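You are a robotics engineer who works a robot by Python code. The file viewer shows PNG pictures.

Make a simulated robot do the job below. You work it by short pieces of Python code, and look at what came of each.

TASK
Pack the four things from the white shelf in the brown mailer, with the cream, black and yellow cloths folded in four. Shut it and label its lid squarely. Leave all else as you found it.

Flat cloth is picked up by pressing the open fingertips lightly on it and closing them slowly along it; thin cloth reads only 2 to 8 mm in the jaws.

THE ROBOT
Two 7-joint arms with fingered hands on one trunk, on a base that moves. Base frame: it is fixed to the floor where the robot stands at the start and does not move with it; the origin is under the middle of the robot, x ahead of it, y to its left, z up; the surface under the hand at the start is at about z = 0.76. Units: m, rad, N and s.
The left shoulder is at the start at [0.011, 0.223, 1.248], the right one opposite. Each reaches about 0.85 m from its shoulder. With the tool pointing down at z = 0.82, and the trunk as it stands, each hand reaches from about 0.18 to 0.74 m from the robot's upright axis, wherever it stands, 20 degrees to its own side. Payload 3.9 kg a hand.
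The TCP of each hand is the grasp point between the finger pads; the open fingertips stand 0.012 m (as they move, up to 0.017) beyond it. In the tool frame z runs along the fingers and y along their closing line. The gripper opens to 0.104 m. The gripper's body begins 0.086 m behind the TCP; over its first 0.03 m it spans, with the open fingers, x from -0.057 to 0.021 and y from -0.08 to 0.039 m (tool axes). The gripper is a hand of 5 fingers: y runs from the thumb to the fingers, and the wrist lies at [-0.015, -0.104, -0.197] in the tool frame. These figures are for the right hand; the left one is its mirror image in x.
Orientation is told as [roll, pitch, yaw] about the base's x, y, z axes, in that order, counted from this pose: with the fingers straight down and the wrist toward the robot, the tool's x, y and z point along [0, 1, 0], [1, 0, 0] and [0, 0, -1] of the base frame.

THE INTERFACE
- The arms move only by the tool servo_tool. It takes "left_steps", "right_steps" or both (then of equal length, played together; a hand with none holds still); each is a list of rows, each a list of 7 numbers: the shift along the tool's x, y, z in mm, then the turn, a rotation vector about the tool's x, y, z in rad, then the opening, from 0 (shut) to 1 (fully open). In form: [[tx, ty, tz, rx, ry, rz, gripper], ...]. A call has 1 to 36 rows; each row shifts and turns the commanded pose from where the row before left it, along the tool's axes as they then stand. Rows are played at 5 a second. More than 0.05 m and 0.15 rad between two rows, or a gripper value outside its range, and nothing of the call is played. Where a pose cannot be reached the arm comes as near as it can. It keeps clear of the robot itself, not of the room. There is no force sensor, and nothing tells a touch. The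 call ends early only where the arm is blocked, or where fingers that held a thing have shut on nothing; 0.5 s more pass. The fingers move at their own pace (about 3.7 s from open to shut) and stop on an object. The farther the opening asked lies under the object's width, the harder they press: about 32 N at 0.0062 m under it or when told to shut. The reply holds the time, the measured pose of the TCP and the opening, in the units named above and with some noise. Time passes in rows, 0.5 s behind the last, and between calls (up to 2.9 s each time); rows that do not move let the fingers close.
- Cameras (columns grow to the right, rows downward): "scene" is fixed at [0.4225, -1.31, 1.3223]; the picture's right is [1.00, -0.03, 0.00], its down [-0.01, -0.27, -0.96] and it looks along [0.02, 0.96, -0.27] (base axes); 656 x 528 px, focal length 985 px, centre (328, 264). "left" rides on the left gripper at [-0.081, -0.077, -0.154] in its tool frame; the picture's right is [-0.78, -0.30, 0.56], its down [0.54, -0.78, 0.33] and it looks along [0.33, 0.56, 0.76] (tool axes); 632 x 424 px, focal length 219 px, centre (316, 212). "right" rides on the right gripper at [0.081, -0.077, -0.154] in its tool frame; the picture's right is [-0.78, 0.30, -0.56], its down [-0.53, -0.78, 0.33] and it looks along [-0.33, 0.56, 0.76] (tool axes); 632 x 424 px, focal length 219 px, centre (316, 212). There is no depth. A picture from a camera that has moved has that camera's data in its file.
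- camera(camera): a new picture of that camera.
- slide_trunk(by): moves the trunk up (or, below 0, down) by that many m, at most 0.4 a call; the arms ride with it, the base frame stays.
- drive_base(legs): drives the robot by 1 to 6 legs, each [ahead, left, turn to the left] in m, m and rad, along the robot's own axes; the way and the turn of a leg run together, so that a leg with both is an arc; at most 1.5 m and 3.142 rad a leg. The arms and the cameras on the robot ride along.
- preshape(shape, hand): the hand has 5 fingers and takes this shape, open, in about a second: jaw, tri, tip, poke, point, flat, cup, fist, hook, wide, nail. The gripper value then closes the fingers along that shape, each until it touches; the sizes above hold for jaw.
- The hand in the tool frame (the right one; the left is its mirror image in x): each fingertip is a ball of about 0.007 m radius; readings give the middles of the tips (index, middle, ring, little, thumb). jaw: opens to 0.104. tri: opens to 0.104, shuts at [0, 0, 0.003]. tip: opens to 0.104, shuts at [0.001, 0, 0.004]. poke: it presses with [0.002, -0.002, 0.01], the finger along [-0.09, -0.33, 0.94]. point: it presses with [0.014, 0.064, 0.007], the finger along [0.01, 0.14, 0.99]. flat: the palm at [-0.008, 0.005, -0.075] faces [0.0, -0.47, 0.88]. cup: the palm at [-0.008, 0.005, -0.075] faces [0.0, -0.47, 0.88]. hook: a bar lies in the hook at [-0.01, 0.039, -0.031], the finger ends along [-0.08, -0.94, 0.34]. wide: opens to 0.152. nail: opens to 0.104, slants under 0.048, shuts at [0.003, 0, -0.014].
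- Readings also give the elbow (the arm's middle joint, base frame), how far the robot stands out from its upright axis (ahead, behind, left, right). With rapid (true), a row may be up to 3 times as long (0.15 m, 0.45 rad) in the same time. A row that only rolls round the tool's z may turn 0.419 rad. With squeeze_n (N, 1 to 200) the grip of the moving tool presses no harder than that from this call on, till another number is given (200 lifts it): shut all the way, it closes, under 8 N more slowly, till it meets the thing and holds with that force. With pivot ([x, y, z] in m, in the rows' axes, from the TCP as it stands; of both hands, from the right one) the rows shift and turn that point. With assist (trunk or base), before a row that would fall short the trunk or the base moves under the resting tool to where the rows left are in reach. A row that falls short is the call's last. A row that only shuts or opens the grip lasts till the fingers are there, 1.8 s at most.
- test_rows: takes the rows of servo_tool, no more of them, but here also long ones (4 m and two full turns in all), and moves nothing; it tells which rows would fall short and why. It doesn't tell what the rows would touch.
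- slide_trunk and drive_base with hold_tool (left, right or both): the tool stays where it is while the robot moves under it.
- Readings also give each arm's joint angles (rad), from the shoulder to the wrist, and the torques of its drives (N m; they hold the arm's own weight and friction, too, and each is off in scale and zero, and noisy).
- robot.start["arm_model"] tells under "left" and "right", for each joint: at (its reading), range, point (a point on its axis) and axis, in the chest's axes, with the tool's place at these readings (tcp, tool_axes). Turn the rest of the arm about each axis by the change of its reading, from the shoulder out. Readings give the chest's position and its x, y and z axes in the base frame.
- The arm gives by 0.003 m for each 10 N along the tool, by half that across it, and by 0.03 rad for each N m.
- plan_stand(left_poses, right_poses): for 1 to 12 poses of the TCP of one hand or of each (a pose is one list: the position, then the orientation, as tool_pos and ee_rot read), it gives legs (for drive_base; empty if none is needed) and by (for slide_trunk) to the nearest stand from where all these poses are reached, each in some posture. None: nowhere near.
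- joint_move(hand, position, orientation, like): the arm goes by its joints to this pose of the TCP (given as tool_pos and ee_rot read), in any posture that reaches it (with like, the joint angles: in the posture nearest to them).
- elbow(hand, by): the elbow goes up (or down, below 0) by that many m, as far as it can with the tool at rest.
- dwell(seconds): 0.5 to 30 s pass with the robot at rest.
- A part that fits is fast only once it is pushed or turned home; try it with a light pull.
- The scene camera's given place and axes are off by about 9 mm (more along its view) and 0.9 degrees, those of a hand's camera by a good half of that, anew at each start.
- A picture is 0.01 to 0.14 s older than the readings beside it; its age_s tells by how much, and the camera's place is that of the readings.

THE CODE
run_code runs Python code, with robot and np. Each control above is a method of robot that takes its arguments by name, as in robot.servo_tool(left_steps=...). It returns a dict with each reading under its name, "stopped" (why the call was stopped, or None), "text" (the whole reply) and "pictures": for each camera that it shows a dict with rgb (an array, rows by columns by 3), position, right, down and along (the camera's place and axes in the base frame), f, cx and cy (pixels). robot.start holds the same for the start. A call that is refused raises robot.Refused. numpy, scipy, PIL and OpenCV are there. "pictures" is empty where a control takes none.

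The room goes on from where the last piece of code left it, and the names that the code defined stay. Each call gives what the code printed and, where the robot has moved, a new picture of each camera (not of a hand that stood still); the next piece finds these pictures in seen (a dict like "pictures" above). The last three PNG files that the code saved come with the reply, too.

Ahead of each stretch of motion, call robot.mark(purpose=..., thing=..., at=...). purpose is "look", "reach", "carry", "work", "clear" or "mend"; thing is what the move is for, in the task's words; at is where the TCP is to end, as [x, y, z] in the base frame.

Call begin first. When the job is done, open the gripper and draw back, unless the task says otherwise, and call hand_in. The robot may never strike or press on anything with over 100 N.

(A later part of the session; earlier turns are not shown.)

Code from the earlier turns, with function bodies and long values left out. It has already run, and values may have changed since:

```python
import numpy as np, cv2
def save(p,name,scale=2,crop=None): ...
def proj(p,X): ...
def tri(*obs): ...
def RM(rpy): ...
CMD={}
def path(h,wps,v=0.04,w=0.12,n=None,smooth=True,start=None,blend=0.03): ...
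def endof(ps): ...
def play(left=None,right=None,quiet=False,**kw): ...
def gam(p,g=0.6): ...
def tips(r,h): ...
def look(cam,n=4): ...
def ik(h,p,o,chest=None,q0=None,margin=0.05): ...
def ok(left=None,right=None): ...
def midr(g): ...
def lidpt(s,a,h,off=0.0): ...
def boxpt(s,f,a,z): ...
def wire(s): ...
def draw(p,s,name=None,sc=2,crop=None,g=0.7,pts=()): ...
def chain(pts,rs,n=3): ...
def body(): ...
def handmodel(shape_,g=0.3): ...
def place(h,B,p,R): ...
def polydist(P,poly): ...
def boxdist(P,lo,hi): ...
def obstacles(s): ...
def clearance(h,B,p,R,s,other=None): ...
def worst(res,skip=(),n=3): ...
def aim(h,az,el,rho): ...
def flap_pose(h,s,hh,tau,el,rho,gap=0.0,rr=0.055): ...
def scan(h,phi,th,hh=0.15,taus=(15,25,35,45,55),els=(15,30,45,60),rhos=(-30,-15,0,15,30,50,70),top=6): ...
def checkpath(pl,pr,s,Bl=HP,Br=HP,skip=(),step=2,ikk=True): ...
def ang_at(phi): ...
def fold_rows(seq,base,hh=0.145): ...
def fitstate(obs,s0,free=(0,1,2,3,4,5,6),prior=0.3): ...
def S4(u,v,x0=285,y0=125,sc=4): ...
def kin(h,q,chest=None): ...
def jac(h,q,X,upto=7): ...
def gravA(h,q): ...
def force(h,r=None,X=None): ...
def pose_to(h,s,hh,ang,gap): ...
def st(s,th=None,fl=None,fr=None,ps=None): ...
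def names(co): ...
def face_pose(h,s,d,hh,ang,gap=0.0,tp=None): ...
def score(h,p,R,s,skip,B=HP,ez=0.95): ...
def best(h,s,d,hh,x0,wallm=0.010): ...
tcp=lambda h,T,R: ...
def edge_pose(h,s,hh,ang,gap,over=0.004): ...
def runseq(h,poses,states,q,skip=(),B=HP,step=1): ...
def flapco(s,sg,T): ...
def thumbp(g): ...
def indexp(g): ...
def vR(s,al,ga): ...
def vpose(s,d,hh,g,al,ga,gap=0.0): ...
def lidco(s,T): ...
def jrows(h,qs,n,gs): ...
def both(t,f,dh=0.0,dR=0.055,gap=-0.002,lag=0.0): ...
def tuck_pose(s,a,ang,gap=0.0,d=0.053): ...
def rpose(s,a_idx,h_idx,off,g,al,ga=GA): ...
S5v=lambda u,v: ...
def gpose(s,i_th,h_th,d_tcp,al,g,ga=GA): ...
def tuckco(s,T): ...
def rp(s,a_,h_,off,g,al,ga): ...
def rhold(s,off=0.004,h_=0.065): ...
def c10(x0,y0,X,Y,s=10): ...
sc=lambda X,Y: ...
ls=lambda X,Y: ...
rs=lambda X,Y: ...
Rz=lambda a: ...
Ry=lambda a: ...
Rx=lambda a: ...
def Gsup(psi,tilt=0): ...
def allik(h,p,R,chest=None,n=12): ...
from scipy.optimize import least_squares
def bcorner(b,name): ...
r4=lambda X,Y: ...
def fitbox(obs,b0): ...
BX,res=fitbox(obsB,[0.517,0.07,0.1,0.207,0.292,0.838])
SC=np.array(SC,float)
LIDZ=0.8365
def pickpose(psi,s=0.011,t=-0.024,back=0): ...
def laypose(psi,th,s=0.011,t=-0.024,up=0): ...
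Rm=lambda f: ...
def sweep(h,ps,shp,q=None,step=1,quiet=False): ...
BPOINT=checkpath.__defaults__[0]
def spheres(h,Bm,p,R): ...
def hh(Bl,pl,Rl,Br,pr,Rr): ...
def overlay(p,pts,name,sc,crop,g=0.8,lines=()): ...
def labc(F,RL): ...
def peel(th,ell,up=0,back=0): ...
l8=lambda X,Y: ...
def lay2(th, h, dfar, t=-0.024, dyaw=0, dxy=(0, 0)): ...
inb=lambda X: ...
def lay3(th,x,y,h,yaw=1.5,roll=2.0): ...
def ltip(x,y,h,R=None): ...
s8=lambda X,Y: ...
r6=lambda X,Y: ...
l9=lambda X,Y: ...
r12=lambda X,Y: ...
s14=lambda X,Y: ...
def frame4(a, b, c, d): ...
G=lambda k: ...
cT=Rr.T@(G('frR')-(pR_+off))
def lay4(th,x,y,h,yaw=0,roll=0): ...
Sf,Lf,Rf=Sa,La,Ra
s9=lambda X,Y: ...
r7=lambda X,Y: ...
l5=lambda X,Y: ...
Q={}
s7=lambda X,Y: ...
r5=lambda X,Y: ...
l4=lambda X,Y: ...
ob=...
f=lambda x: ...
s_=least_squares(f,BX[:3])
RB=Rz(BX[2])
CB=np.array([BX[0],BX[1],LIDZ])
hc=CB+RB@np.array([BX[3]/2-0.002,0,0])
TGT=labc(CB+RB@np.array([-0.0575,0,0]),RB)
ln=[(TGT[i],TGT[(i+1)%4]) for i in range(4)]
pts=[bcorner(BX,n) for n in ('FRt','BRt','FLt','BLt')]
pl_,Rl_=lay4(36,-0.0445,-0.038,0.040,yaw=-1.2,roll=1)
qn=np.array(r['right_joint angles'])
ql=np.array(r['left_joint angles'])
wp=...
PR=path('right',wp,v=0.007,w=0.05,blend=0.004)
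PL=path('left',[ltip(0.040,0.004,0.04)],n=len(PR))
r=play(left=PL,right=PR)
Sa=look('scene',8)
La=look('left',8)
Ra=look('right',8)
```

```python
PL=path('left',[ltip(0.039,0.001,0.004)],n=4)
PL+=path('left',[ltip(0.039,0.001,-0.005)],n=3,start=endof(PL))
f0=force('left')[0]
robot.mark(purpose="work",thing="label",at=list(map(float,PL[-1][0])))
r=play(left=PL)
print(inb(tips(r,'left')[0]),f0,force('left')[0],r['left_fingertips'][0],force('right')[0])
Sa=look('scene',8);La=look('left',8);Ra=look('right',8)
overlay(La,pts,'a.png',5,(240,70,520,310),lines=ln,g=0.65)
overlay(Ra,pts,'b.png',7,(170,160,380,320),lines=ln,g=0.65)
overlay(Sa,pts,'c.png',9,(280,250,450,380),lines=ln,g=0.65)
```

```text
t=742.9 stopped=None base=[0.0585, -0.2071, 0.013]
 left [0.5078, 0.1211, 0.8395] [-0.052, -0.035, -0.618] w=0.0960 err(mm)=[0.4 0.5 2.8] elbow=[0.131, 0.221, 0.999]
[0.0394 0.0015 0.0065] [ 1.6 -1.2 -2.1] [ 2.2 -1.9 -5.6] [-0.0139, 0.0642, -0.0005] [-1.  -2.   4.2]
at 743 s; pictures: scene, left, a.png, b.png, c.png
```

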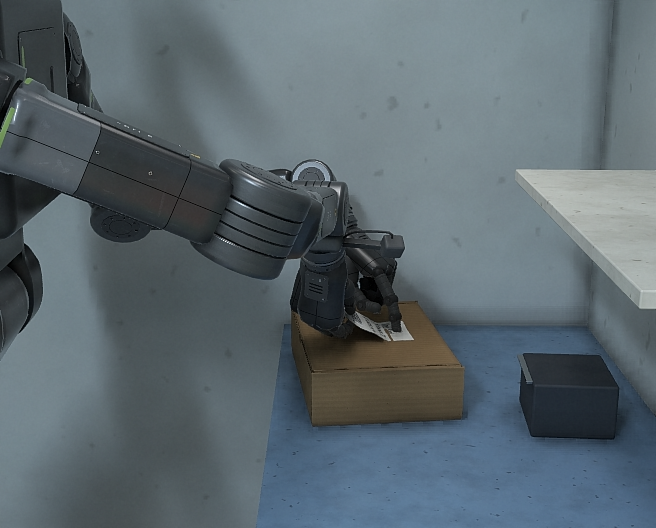

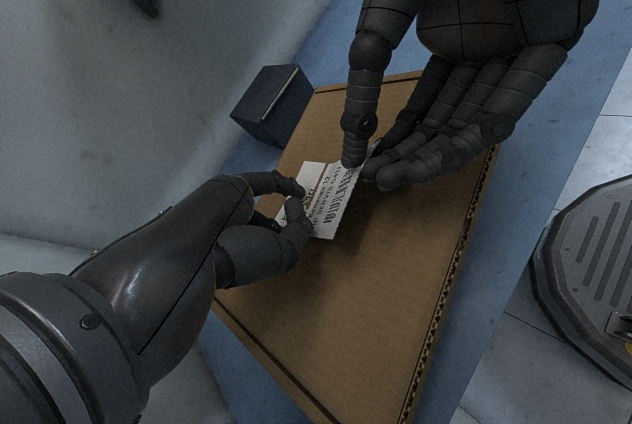

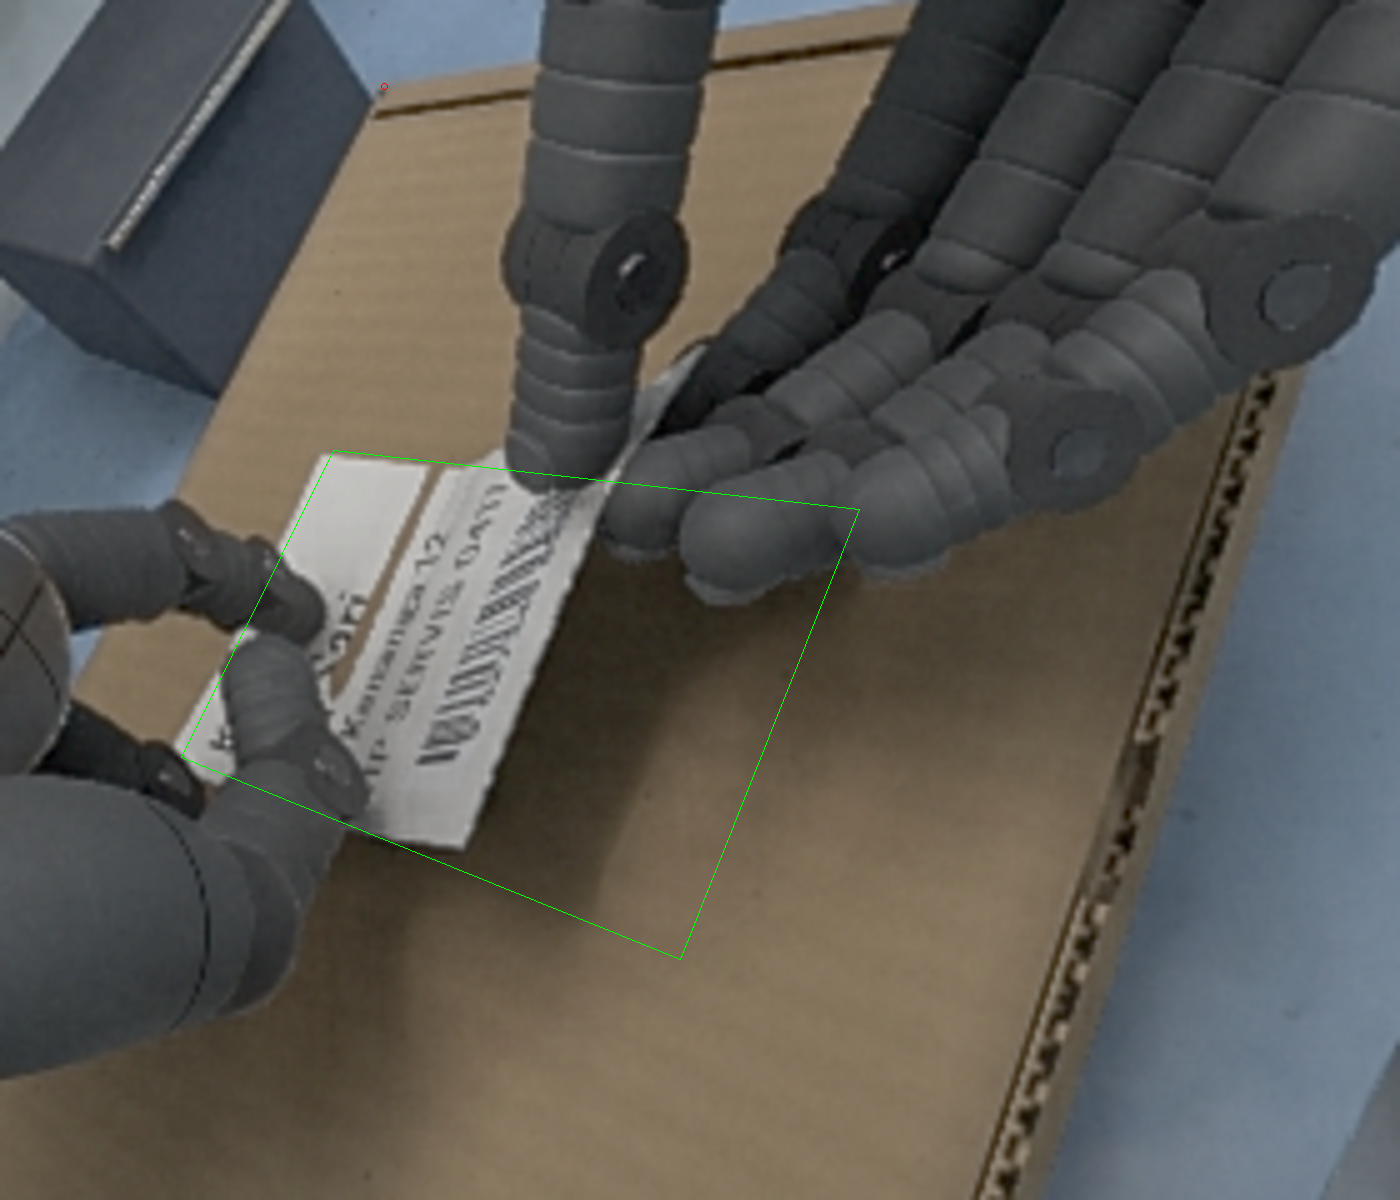

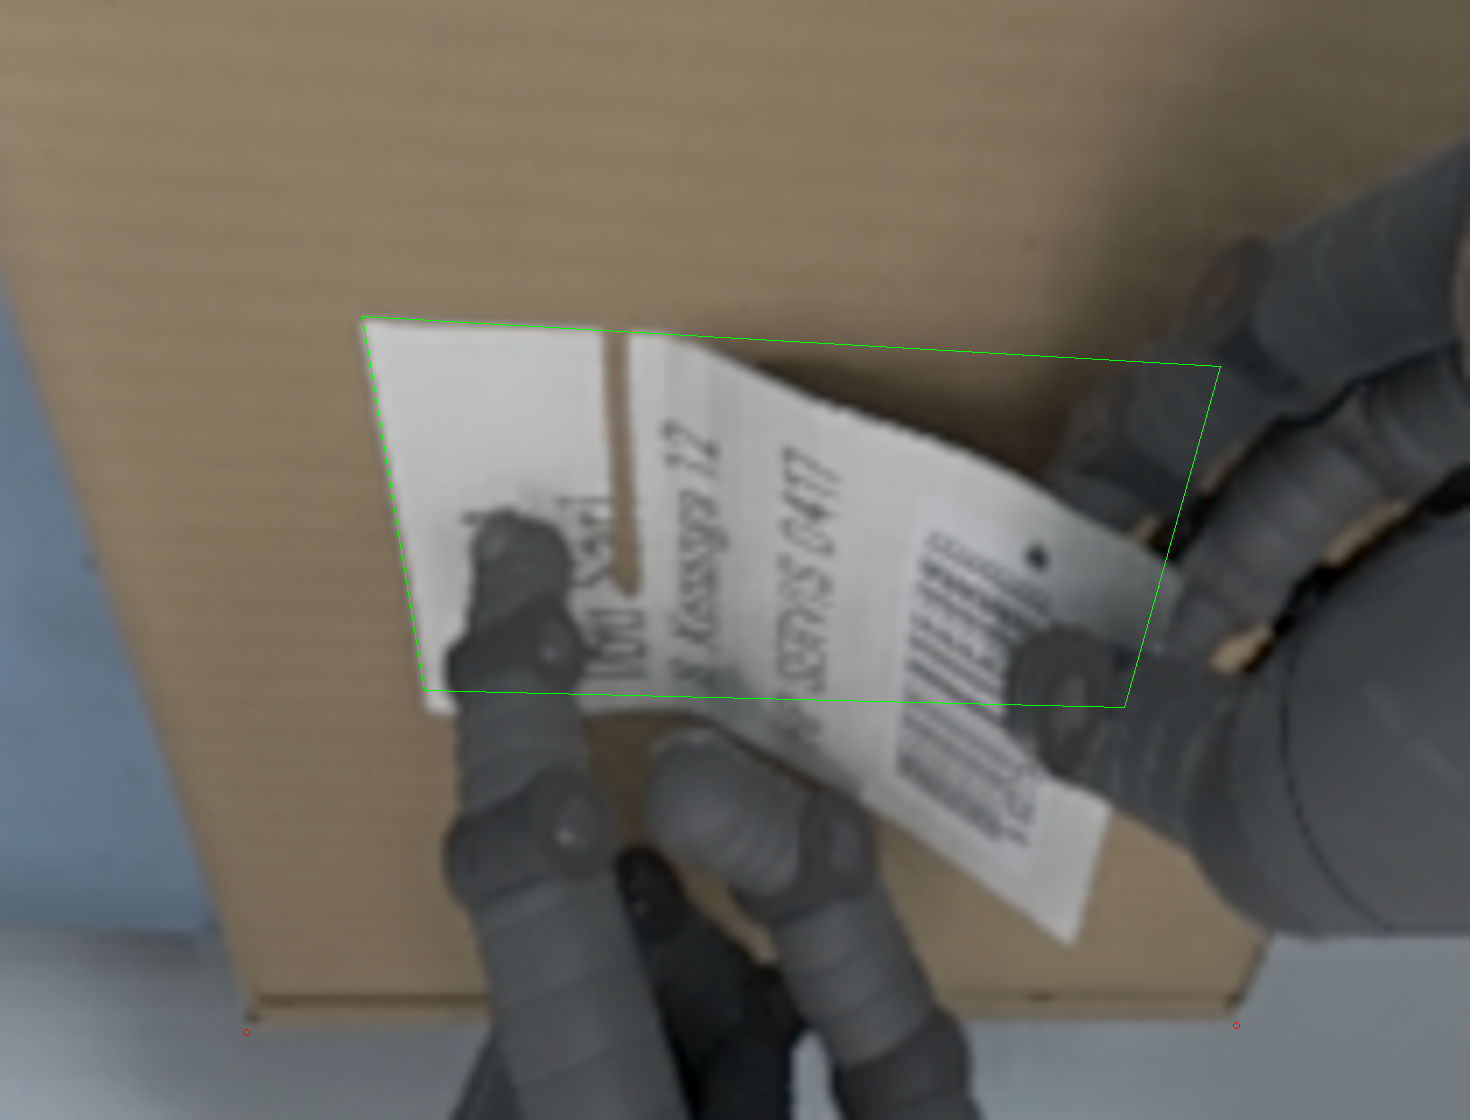

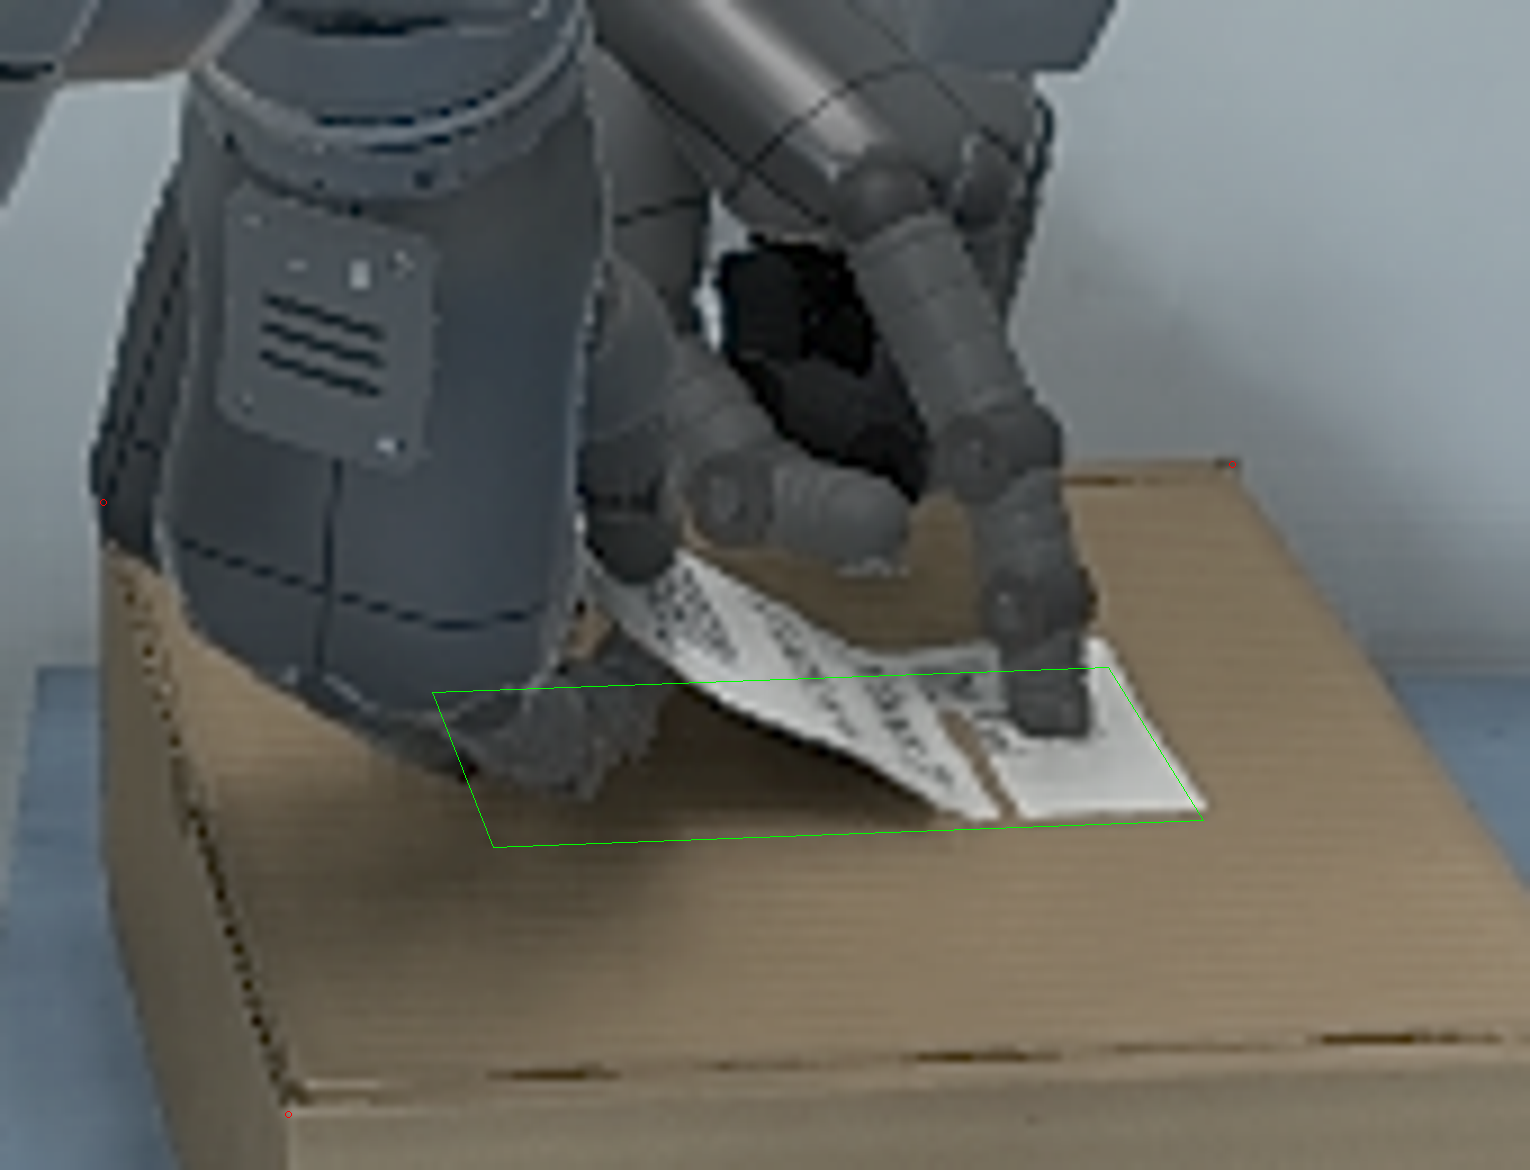

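```python
def dabs(points,depth=0.008,frm=None,R=None,hover=0.006):
    out=[]; cur=frm
    for (x,y) in points:
        if cur is not None:
            out+=[ltip(cur[0],cur[1],0.001,R),ltip(cur[0]*0.7+x*0.3,cur[1]*0.7+y*0.3,hover+0.002,R),ltip(x,y,hover,R)]
        out+=[ltip(x,y,-depth*0.3,R),ltip(x,y,-depth,R),ltip(x,y,-depth,R)]
        cur=(x,y)
    return out
PL=[ltip(0.039,0.001,-0.008),ltip(0.039,0.001,-0.008)]+dabs([(0.042,0.025),(0.042,-0.023)],frm=(0.039,0.001))
# keep single rows short: split the long traverse
PL2=[]
prev=CMD['left']['p']
for x in PL:
    if np.linalg.norm(x[0]-prev)>0.022: PL2.append(((x[0]+prev)/2+[0,0,0.001],x[1],x[2]))
    PL2.append(x); prev=x[0]
PL=PL2
print(len(PL),min(hh(BPOINT,x[0],x[1],handmodel('jaw',0.1),CMD['right']['p'],CMD['right']['R'])[0] for x in PL))
robot.mark(purpose="work",thing="label",at=list(map(float,PL[-1][0])))
r=play(left=PL)
print(inb(tips(r,'left')[0]),f0,force('left')[0],r['left_fingertips'][0],force('right')[0])
Sa=look('scene',8);La=look('left',8);Ra=look('right',8)
overlay(La,pts,'a.png',5,(240,70,520,310),lines=ln,g=0.65)
overlay(Ra,pts,'b.png',7,(170,160,380,320),lines=ln,g=0.65)
overlay(Sa,pts,'c.png',9,(280,250,450,380),lines=ln,g=0.65)
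```

```text
15 23
t=746.5 stopped=None base=[0.0585, -0.2071, 0.013]
 left [0.5136, 0.0976, 0.8392] [-0.052, -0.045, -0.618] w=0.0000 err(mm)=[0.6 0.6 5.5] elbow=[0.137, 0.213, 0.994]
[ 0.0416 -0.0218  0.0067] [ 1.6 -1.2 -2.1] [ 3.7 -2.6 -9.5] [-0.0142, 0.063, -0.0004] [-2.3 -2.3  5.7]
at 746 s; pictures: scene, left, a.png, b.png, c.png
```

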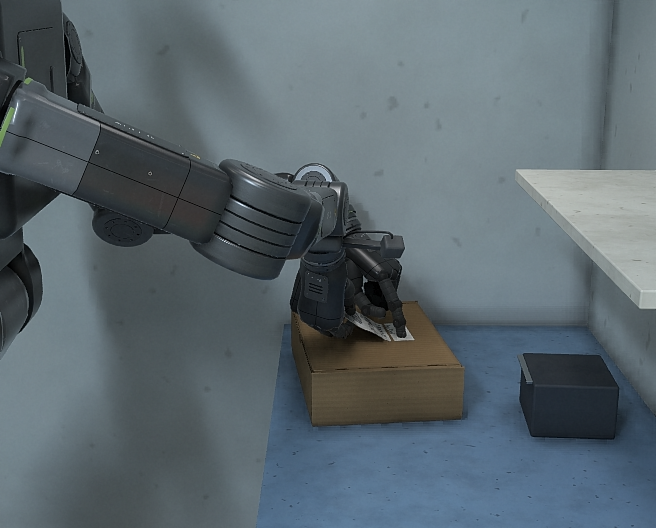

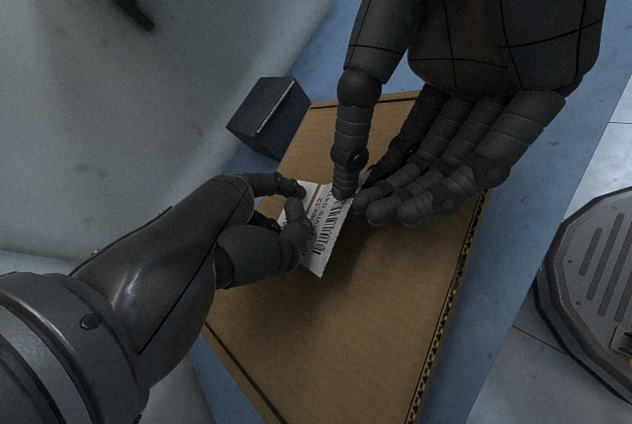

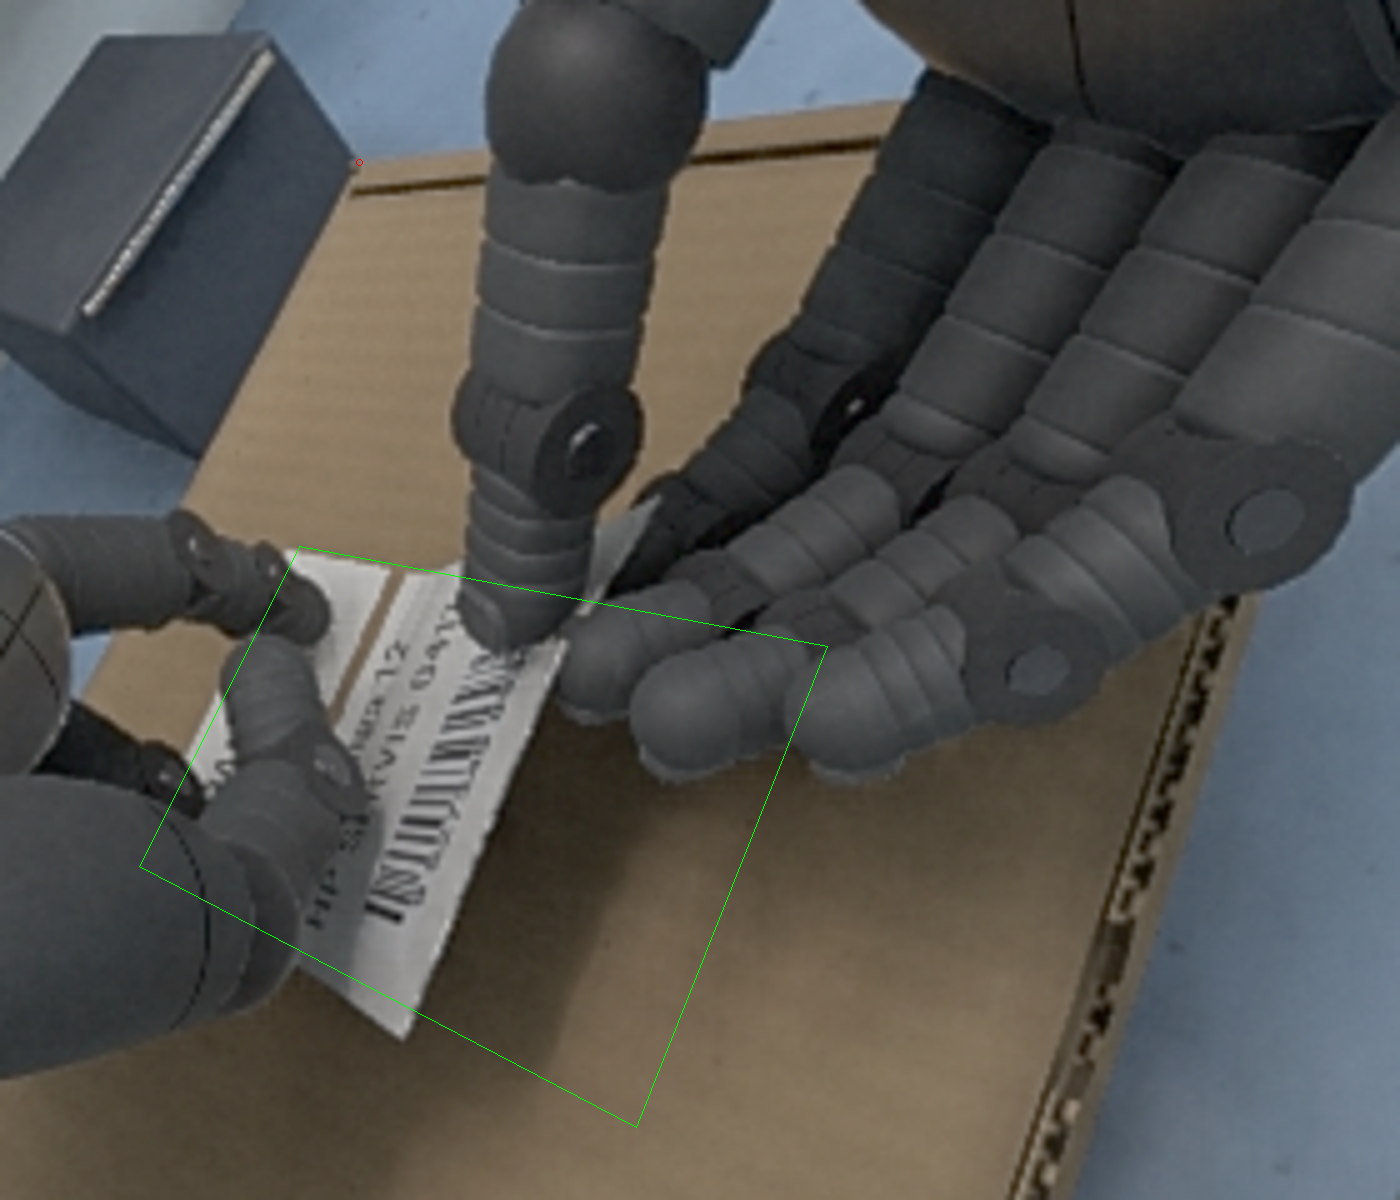

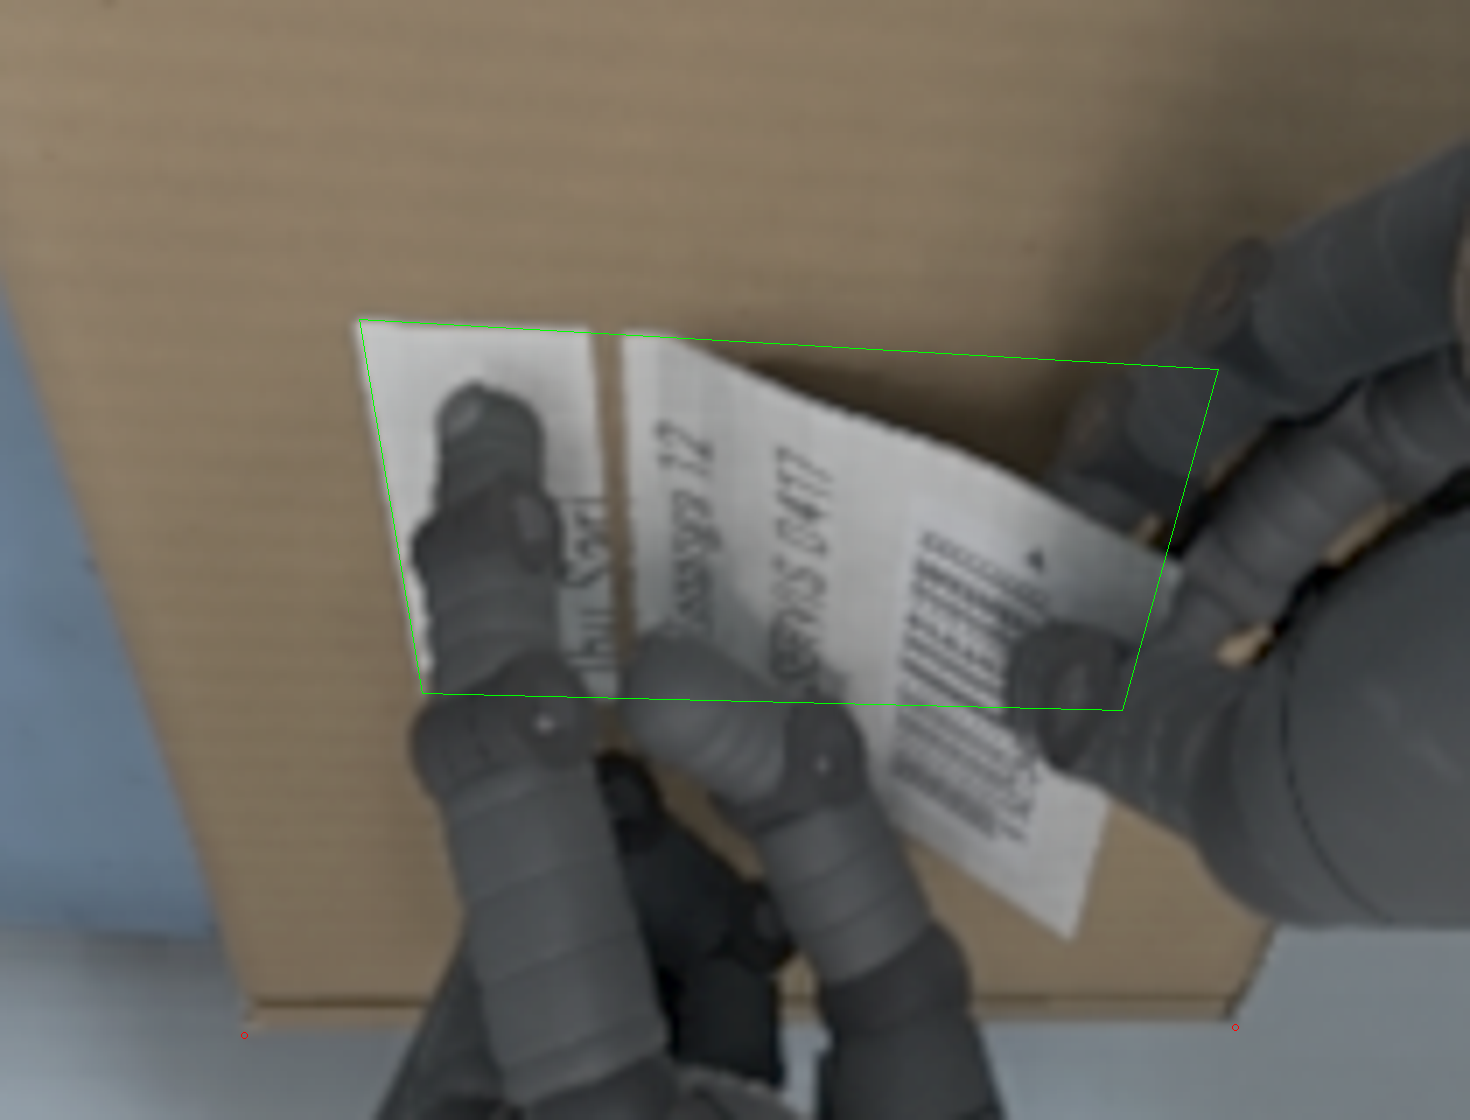

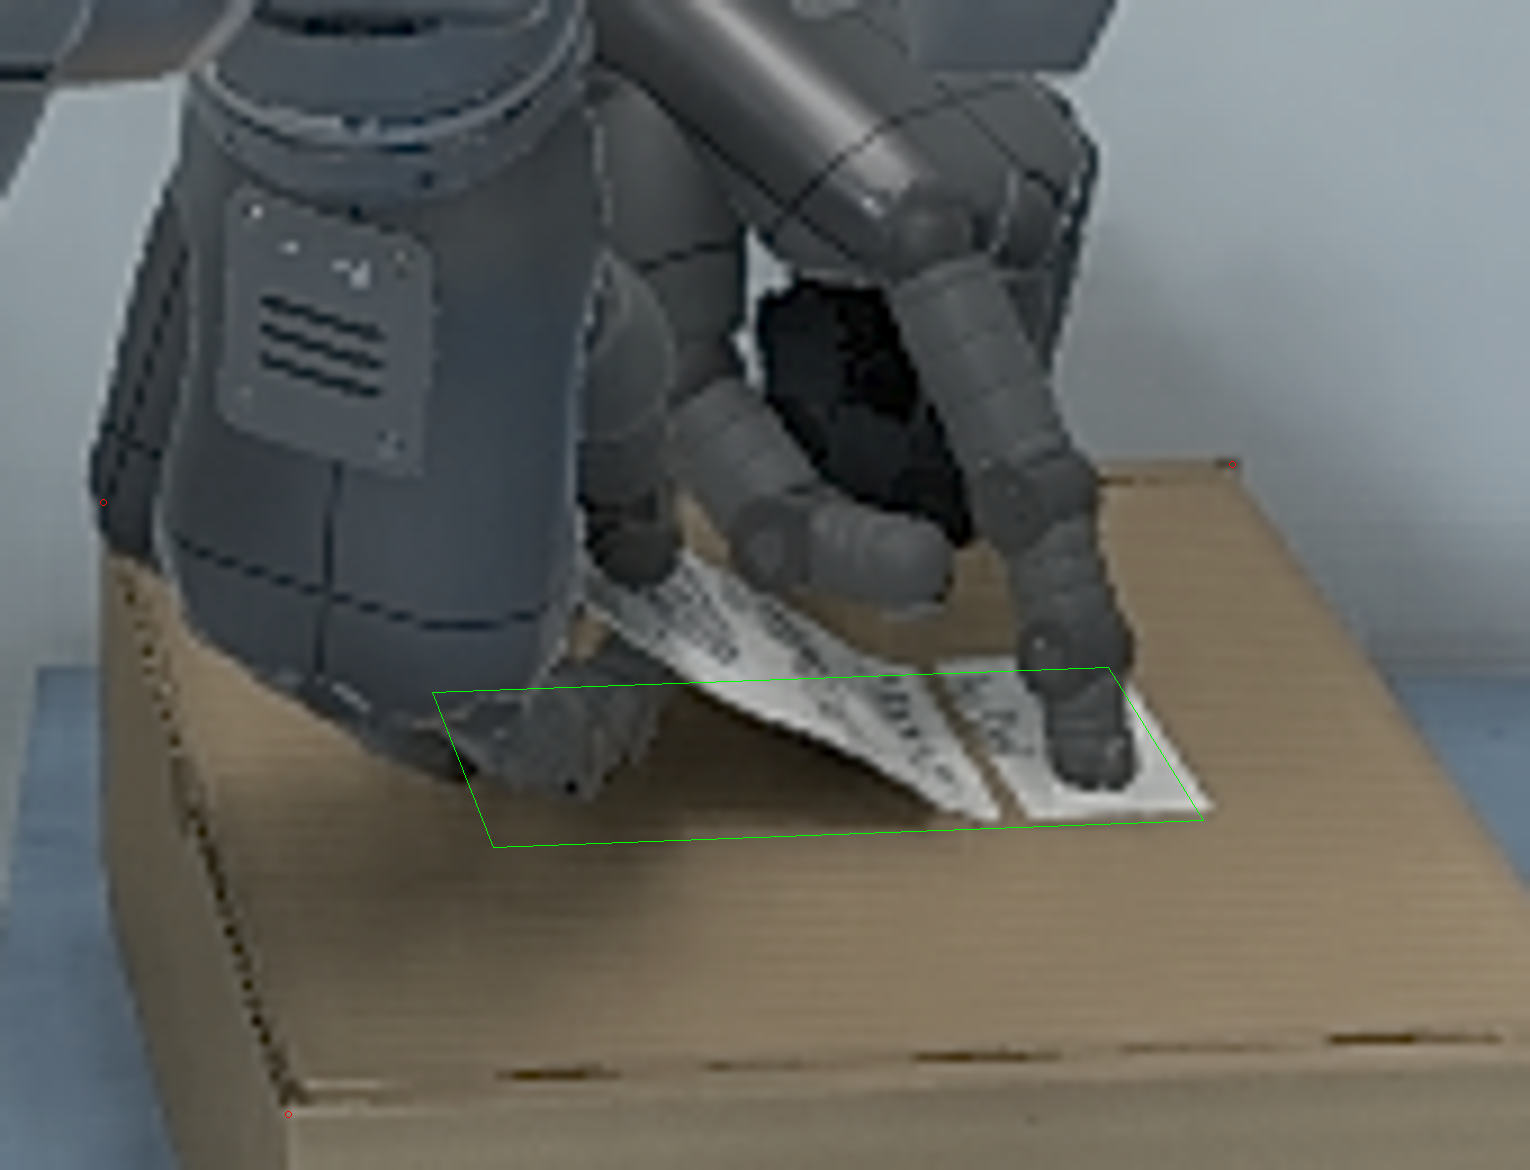

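```python
p0_=CMD['right']['p'].copy(); R0r=CMD['right']['R'].copy()
pn=p0_+RB@np.array([0.002,0,-0.001])
PR=[(pn,R0r,0.2)]*3
print(hh(BPOINT,CMD['left']['p'],CMD['left']['R'],handmodel('jaw',0.22),pn,R0r),worst(clearance('right',handmodel('jaw',0.2),pn,R0r,SC)))
robot.mark(purpose="clear",thing="label",at=list(map(float,pn)))
r=play(right=PR)
print(force('left')[0],force('right')[0],r['right_fingertips'],[inb(t) for t in tips(r,'right')])
def shots():
    global Sa,La,Ra
    Sa=look('scene',8);La=look('left',8);Ra=look('right',8)
    overlay(La,pts,'a.png',5,(240,90,520,310),lines=ln,g=0.65)
    overlay(Ra,pts,'b.png',6,(140,150,380,320),lines=ln,g=0.65)
    overlay(Sa,pts,'c.png',9,(280,260,450,380),lines=ln,g=0.65)
shots()
```

```text
(23, 'thumb', 'thumbtip') fingers-lid 5 tip-lid 8 fingers-tuck 17
t=747.6 stopped=None base=[0.0585, -0.2072, 0.013]
 right [0.4823, 0.04, 0.8796] [-0.349, 1.105, -2.334] w=0.0260 err(mm)=[-1.9 -1.   1.3] elbow=[0.364, -0.378, 1.111]
[ 2.7 -1.6 -9.3] [-0.2 -2.6  4.8] [[0.0062, 0.0238, 0.004], [-0.0107, 0.0206, 0.0025], [-0.0272, 0.0179, 0.0001], [-0.0429, 0.0198, -0.0122], [0.0003, -0.0178, 0.0014]] [array([-0.0347, -0.0304,  0.0192]), array([-0.0484, -0.0219,  0.0253]), array([-0.0623, -0.0144,  0.0312]), array([-0.0813, -0.0167,  0.0371]), array([-0.0264, -0.0174,  0.0584])]
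at 749 s; pictures: scene, right, left, a.png, b.png, c.png
```

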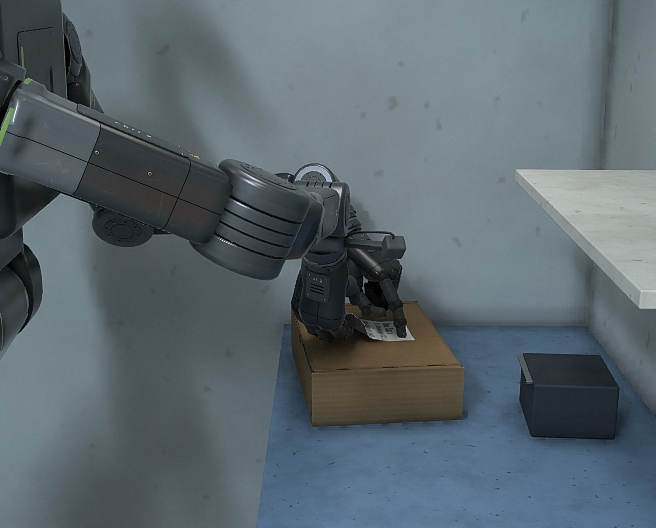

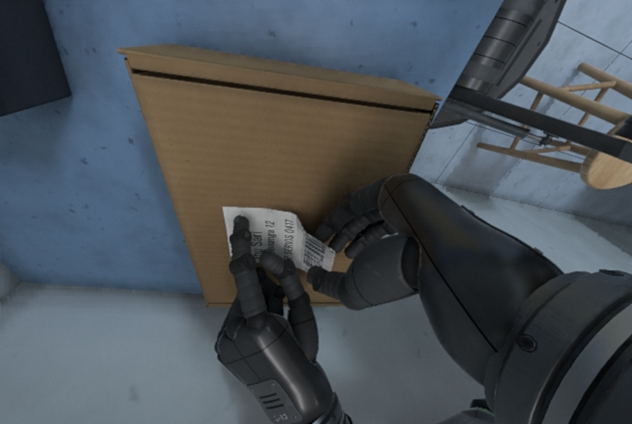

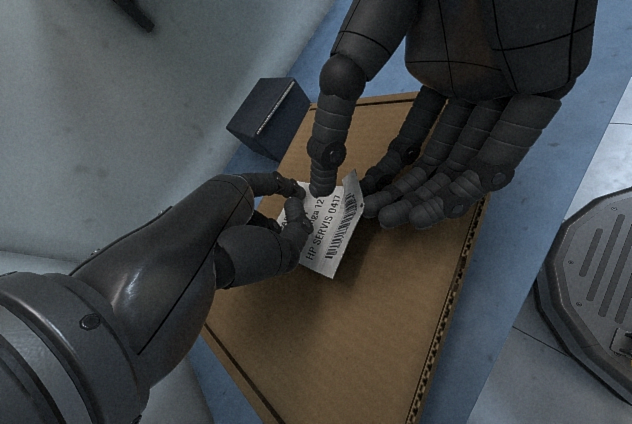

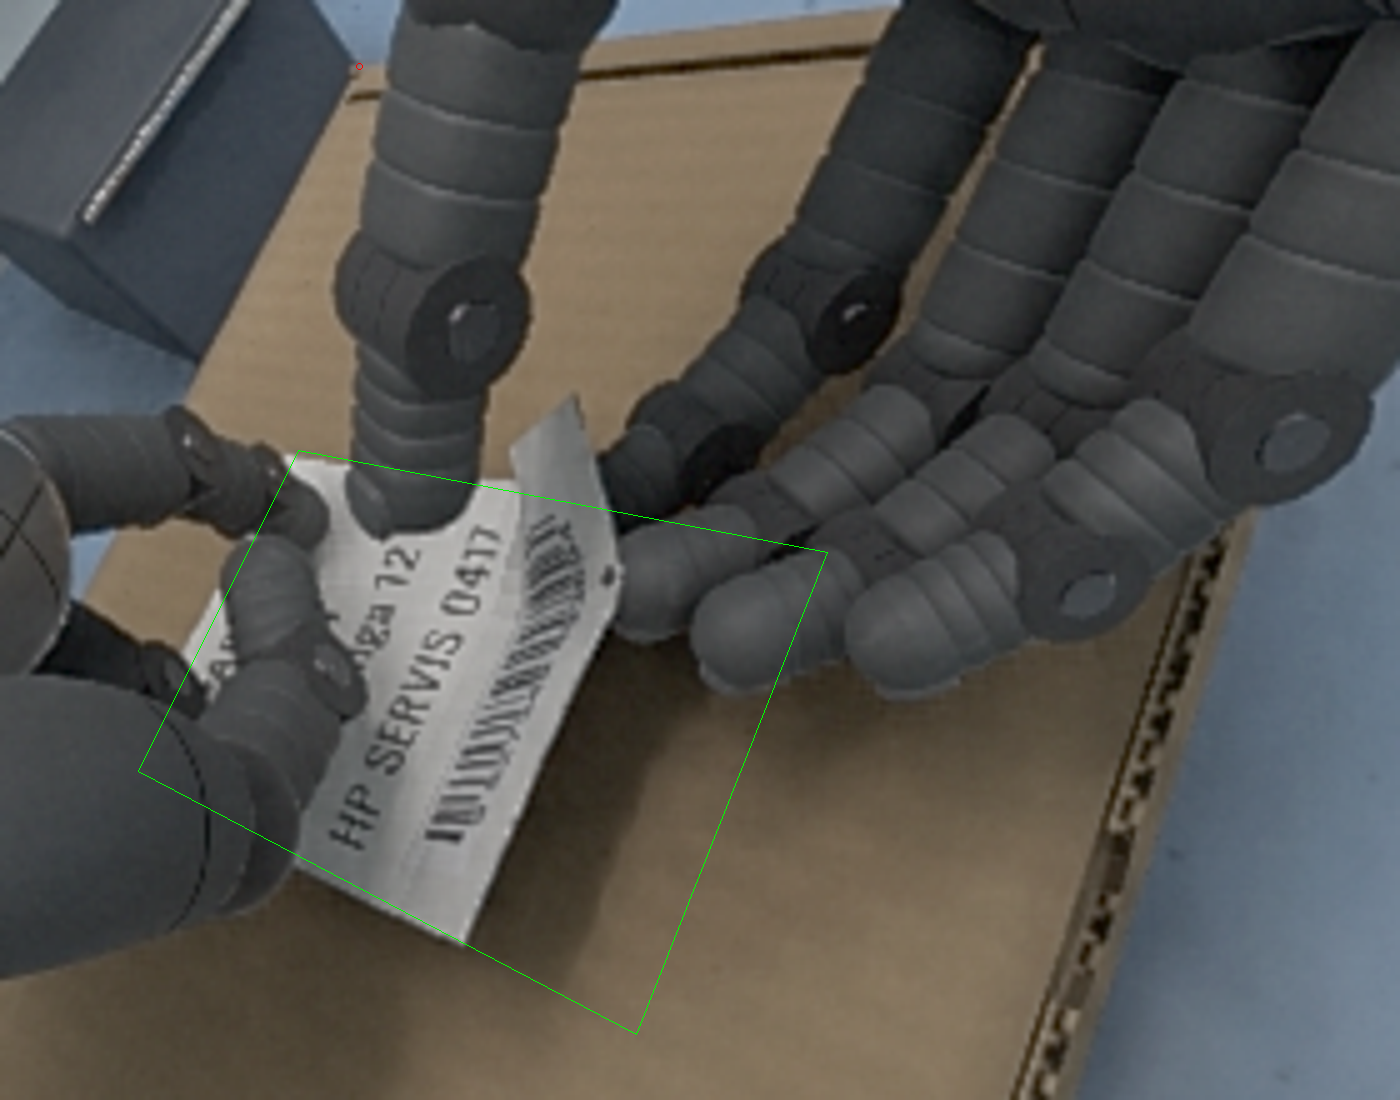

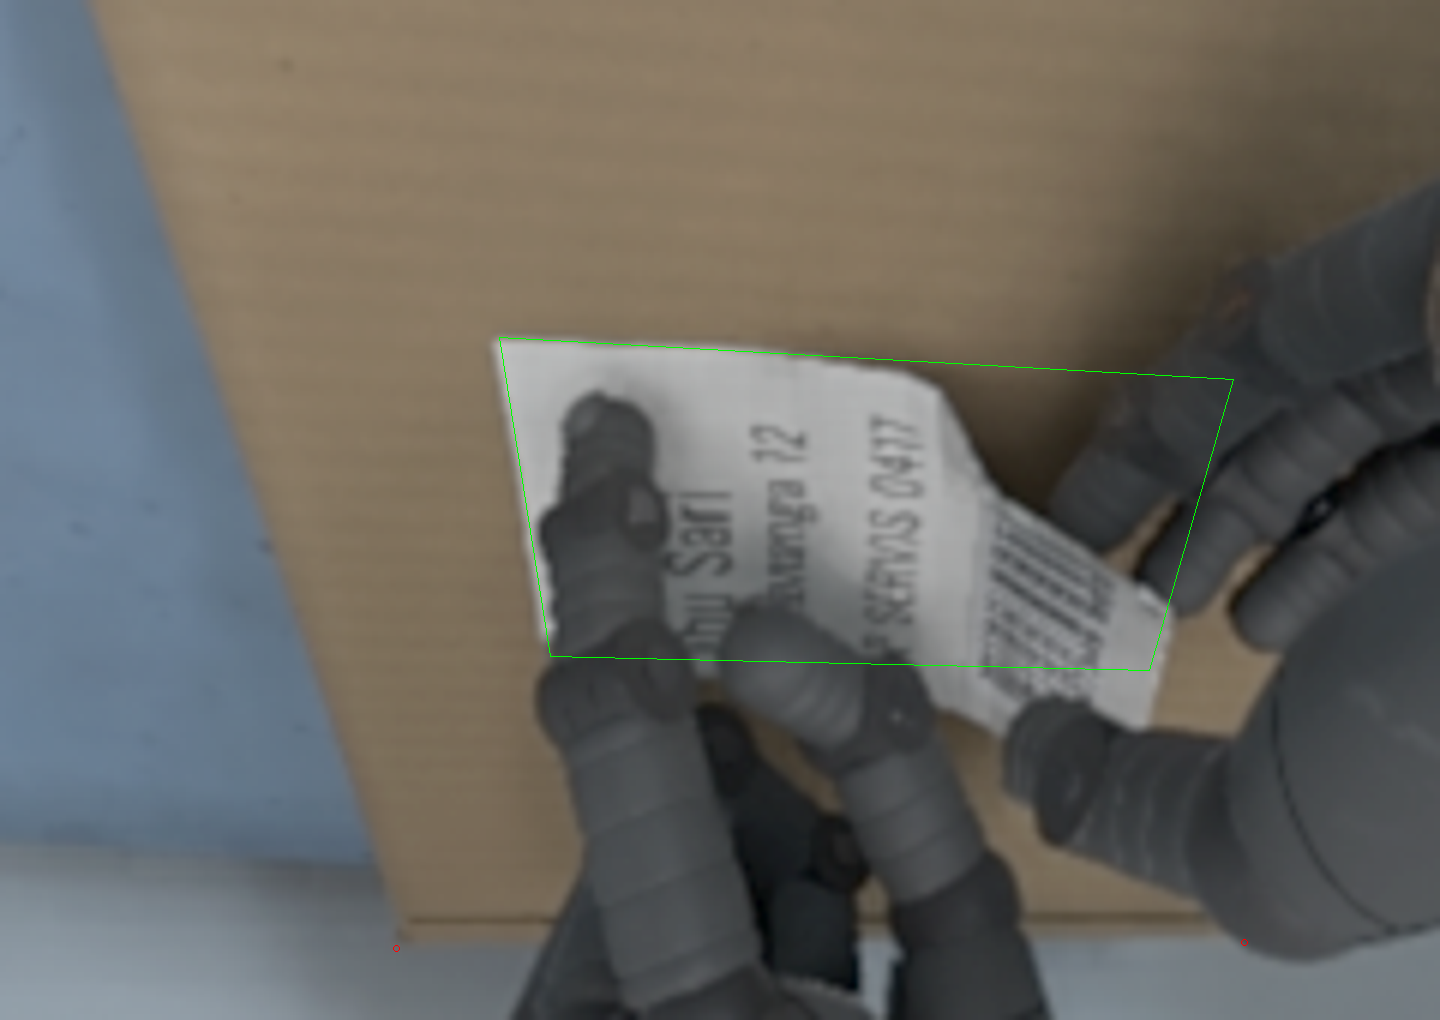

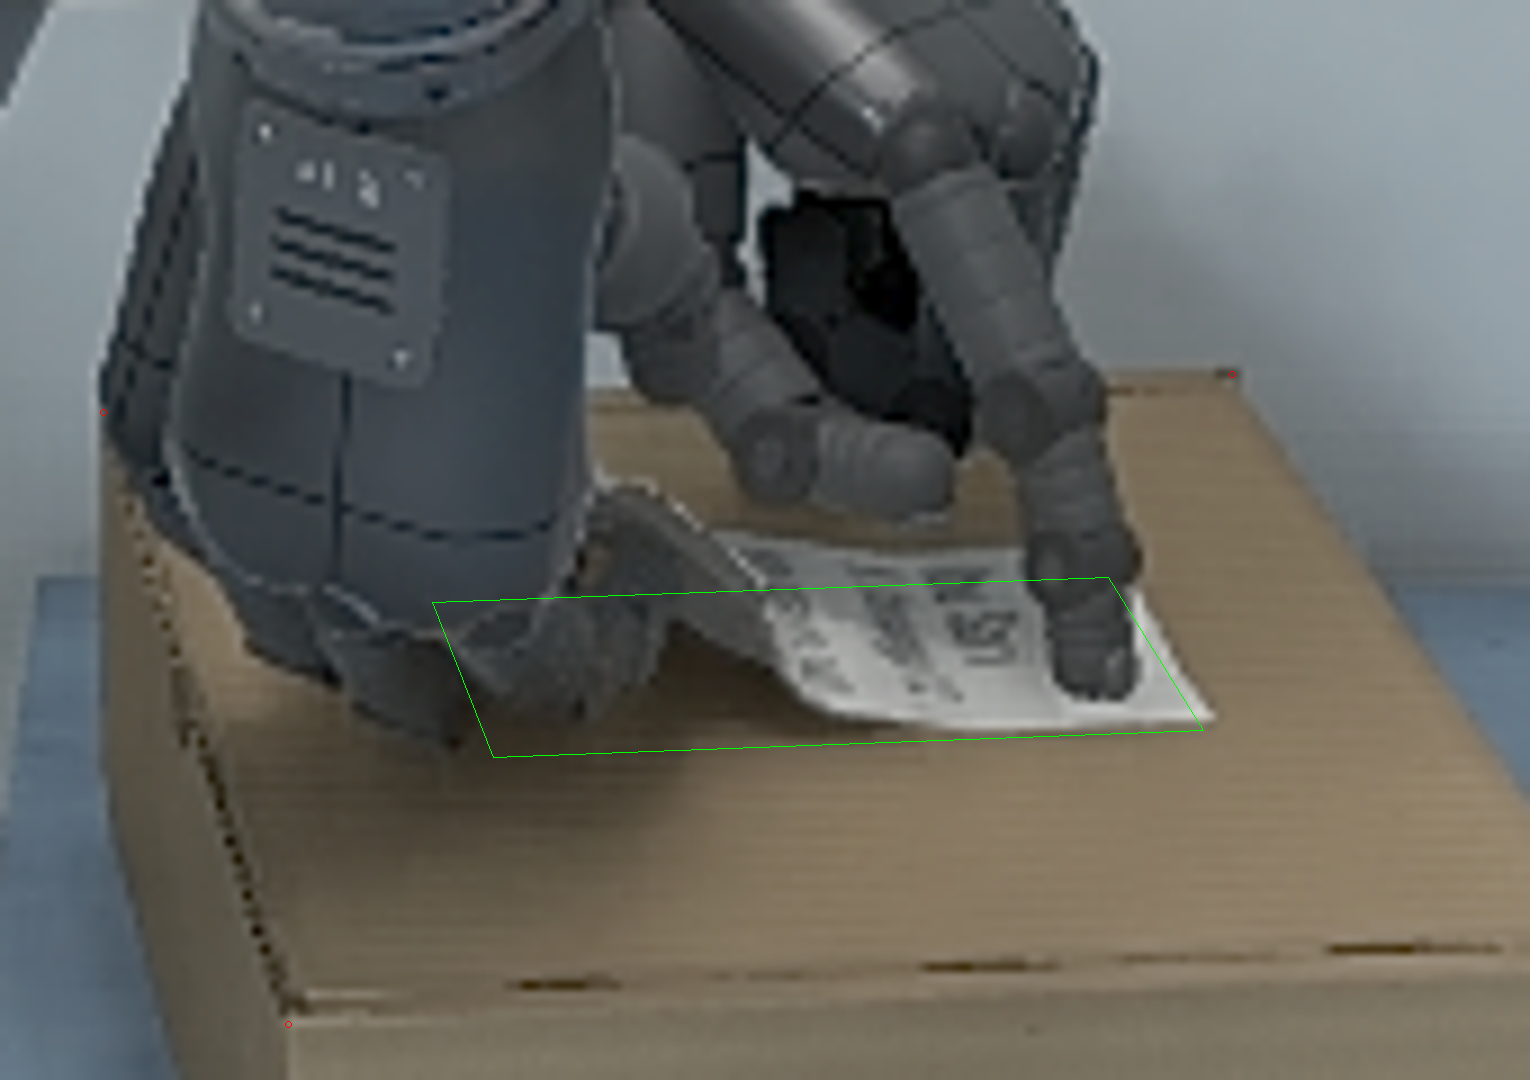

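```python
pn2=pn+RB@np.array([-0.016,0,0.0])
PR=path('right',[(pn2,R0r,0.2)],n=4)
robot.mark(purpose="clear",thing="label",at=list(map(float,pn2)))
r=play(right=PR)
print(force('left')[0],force('right')[0],r['right_fingertips'],[inb(t) for t in tips(r,'right')])
shots()
```

```text
t=750.2 stopped=None base=[0.0585, -0.2072, 0.013]
 right [0.4665, 0.0392, 0.8792] [-0.347, 1.105, -2.333] w=0.0202 err(mm)=[-1.8 -0.1  0.9] elbow=[0.363, -0.382, 1.109]
[ 1.6 -0.1 -9.1] [-1.  -3.6  5.7] [[0.0062, 0.017, 0.0046], [-0.0113, 0.0181, 0.0036], [-0.0272, 0.0179, 0.0001], [-0.0433, 0.0199, -0.0118], [0.0003, -0.0182, 0.0028]] [array([-0.0479, -0.0271,  0.0246]), array([-0.0634, -0.0191,  0.0267]), array([-0.0781, -0.0136,  0.0308]), array([-0.0973, -0.0153,  0.0365]), array([-0.0415, -0.0153,  0.0577])]
at 750 s; pictures: scene, right, left, a.png, b.png, c.png
```

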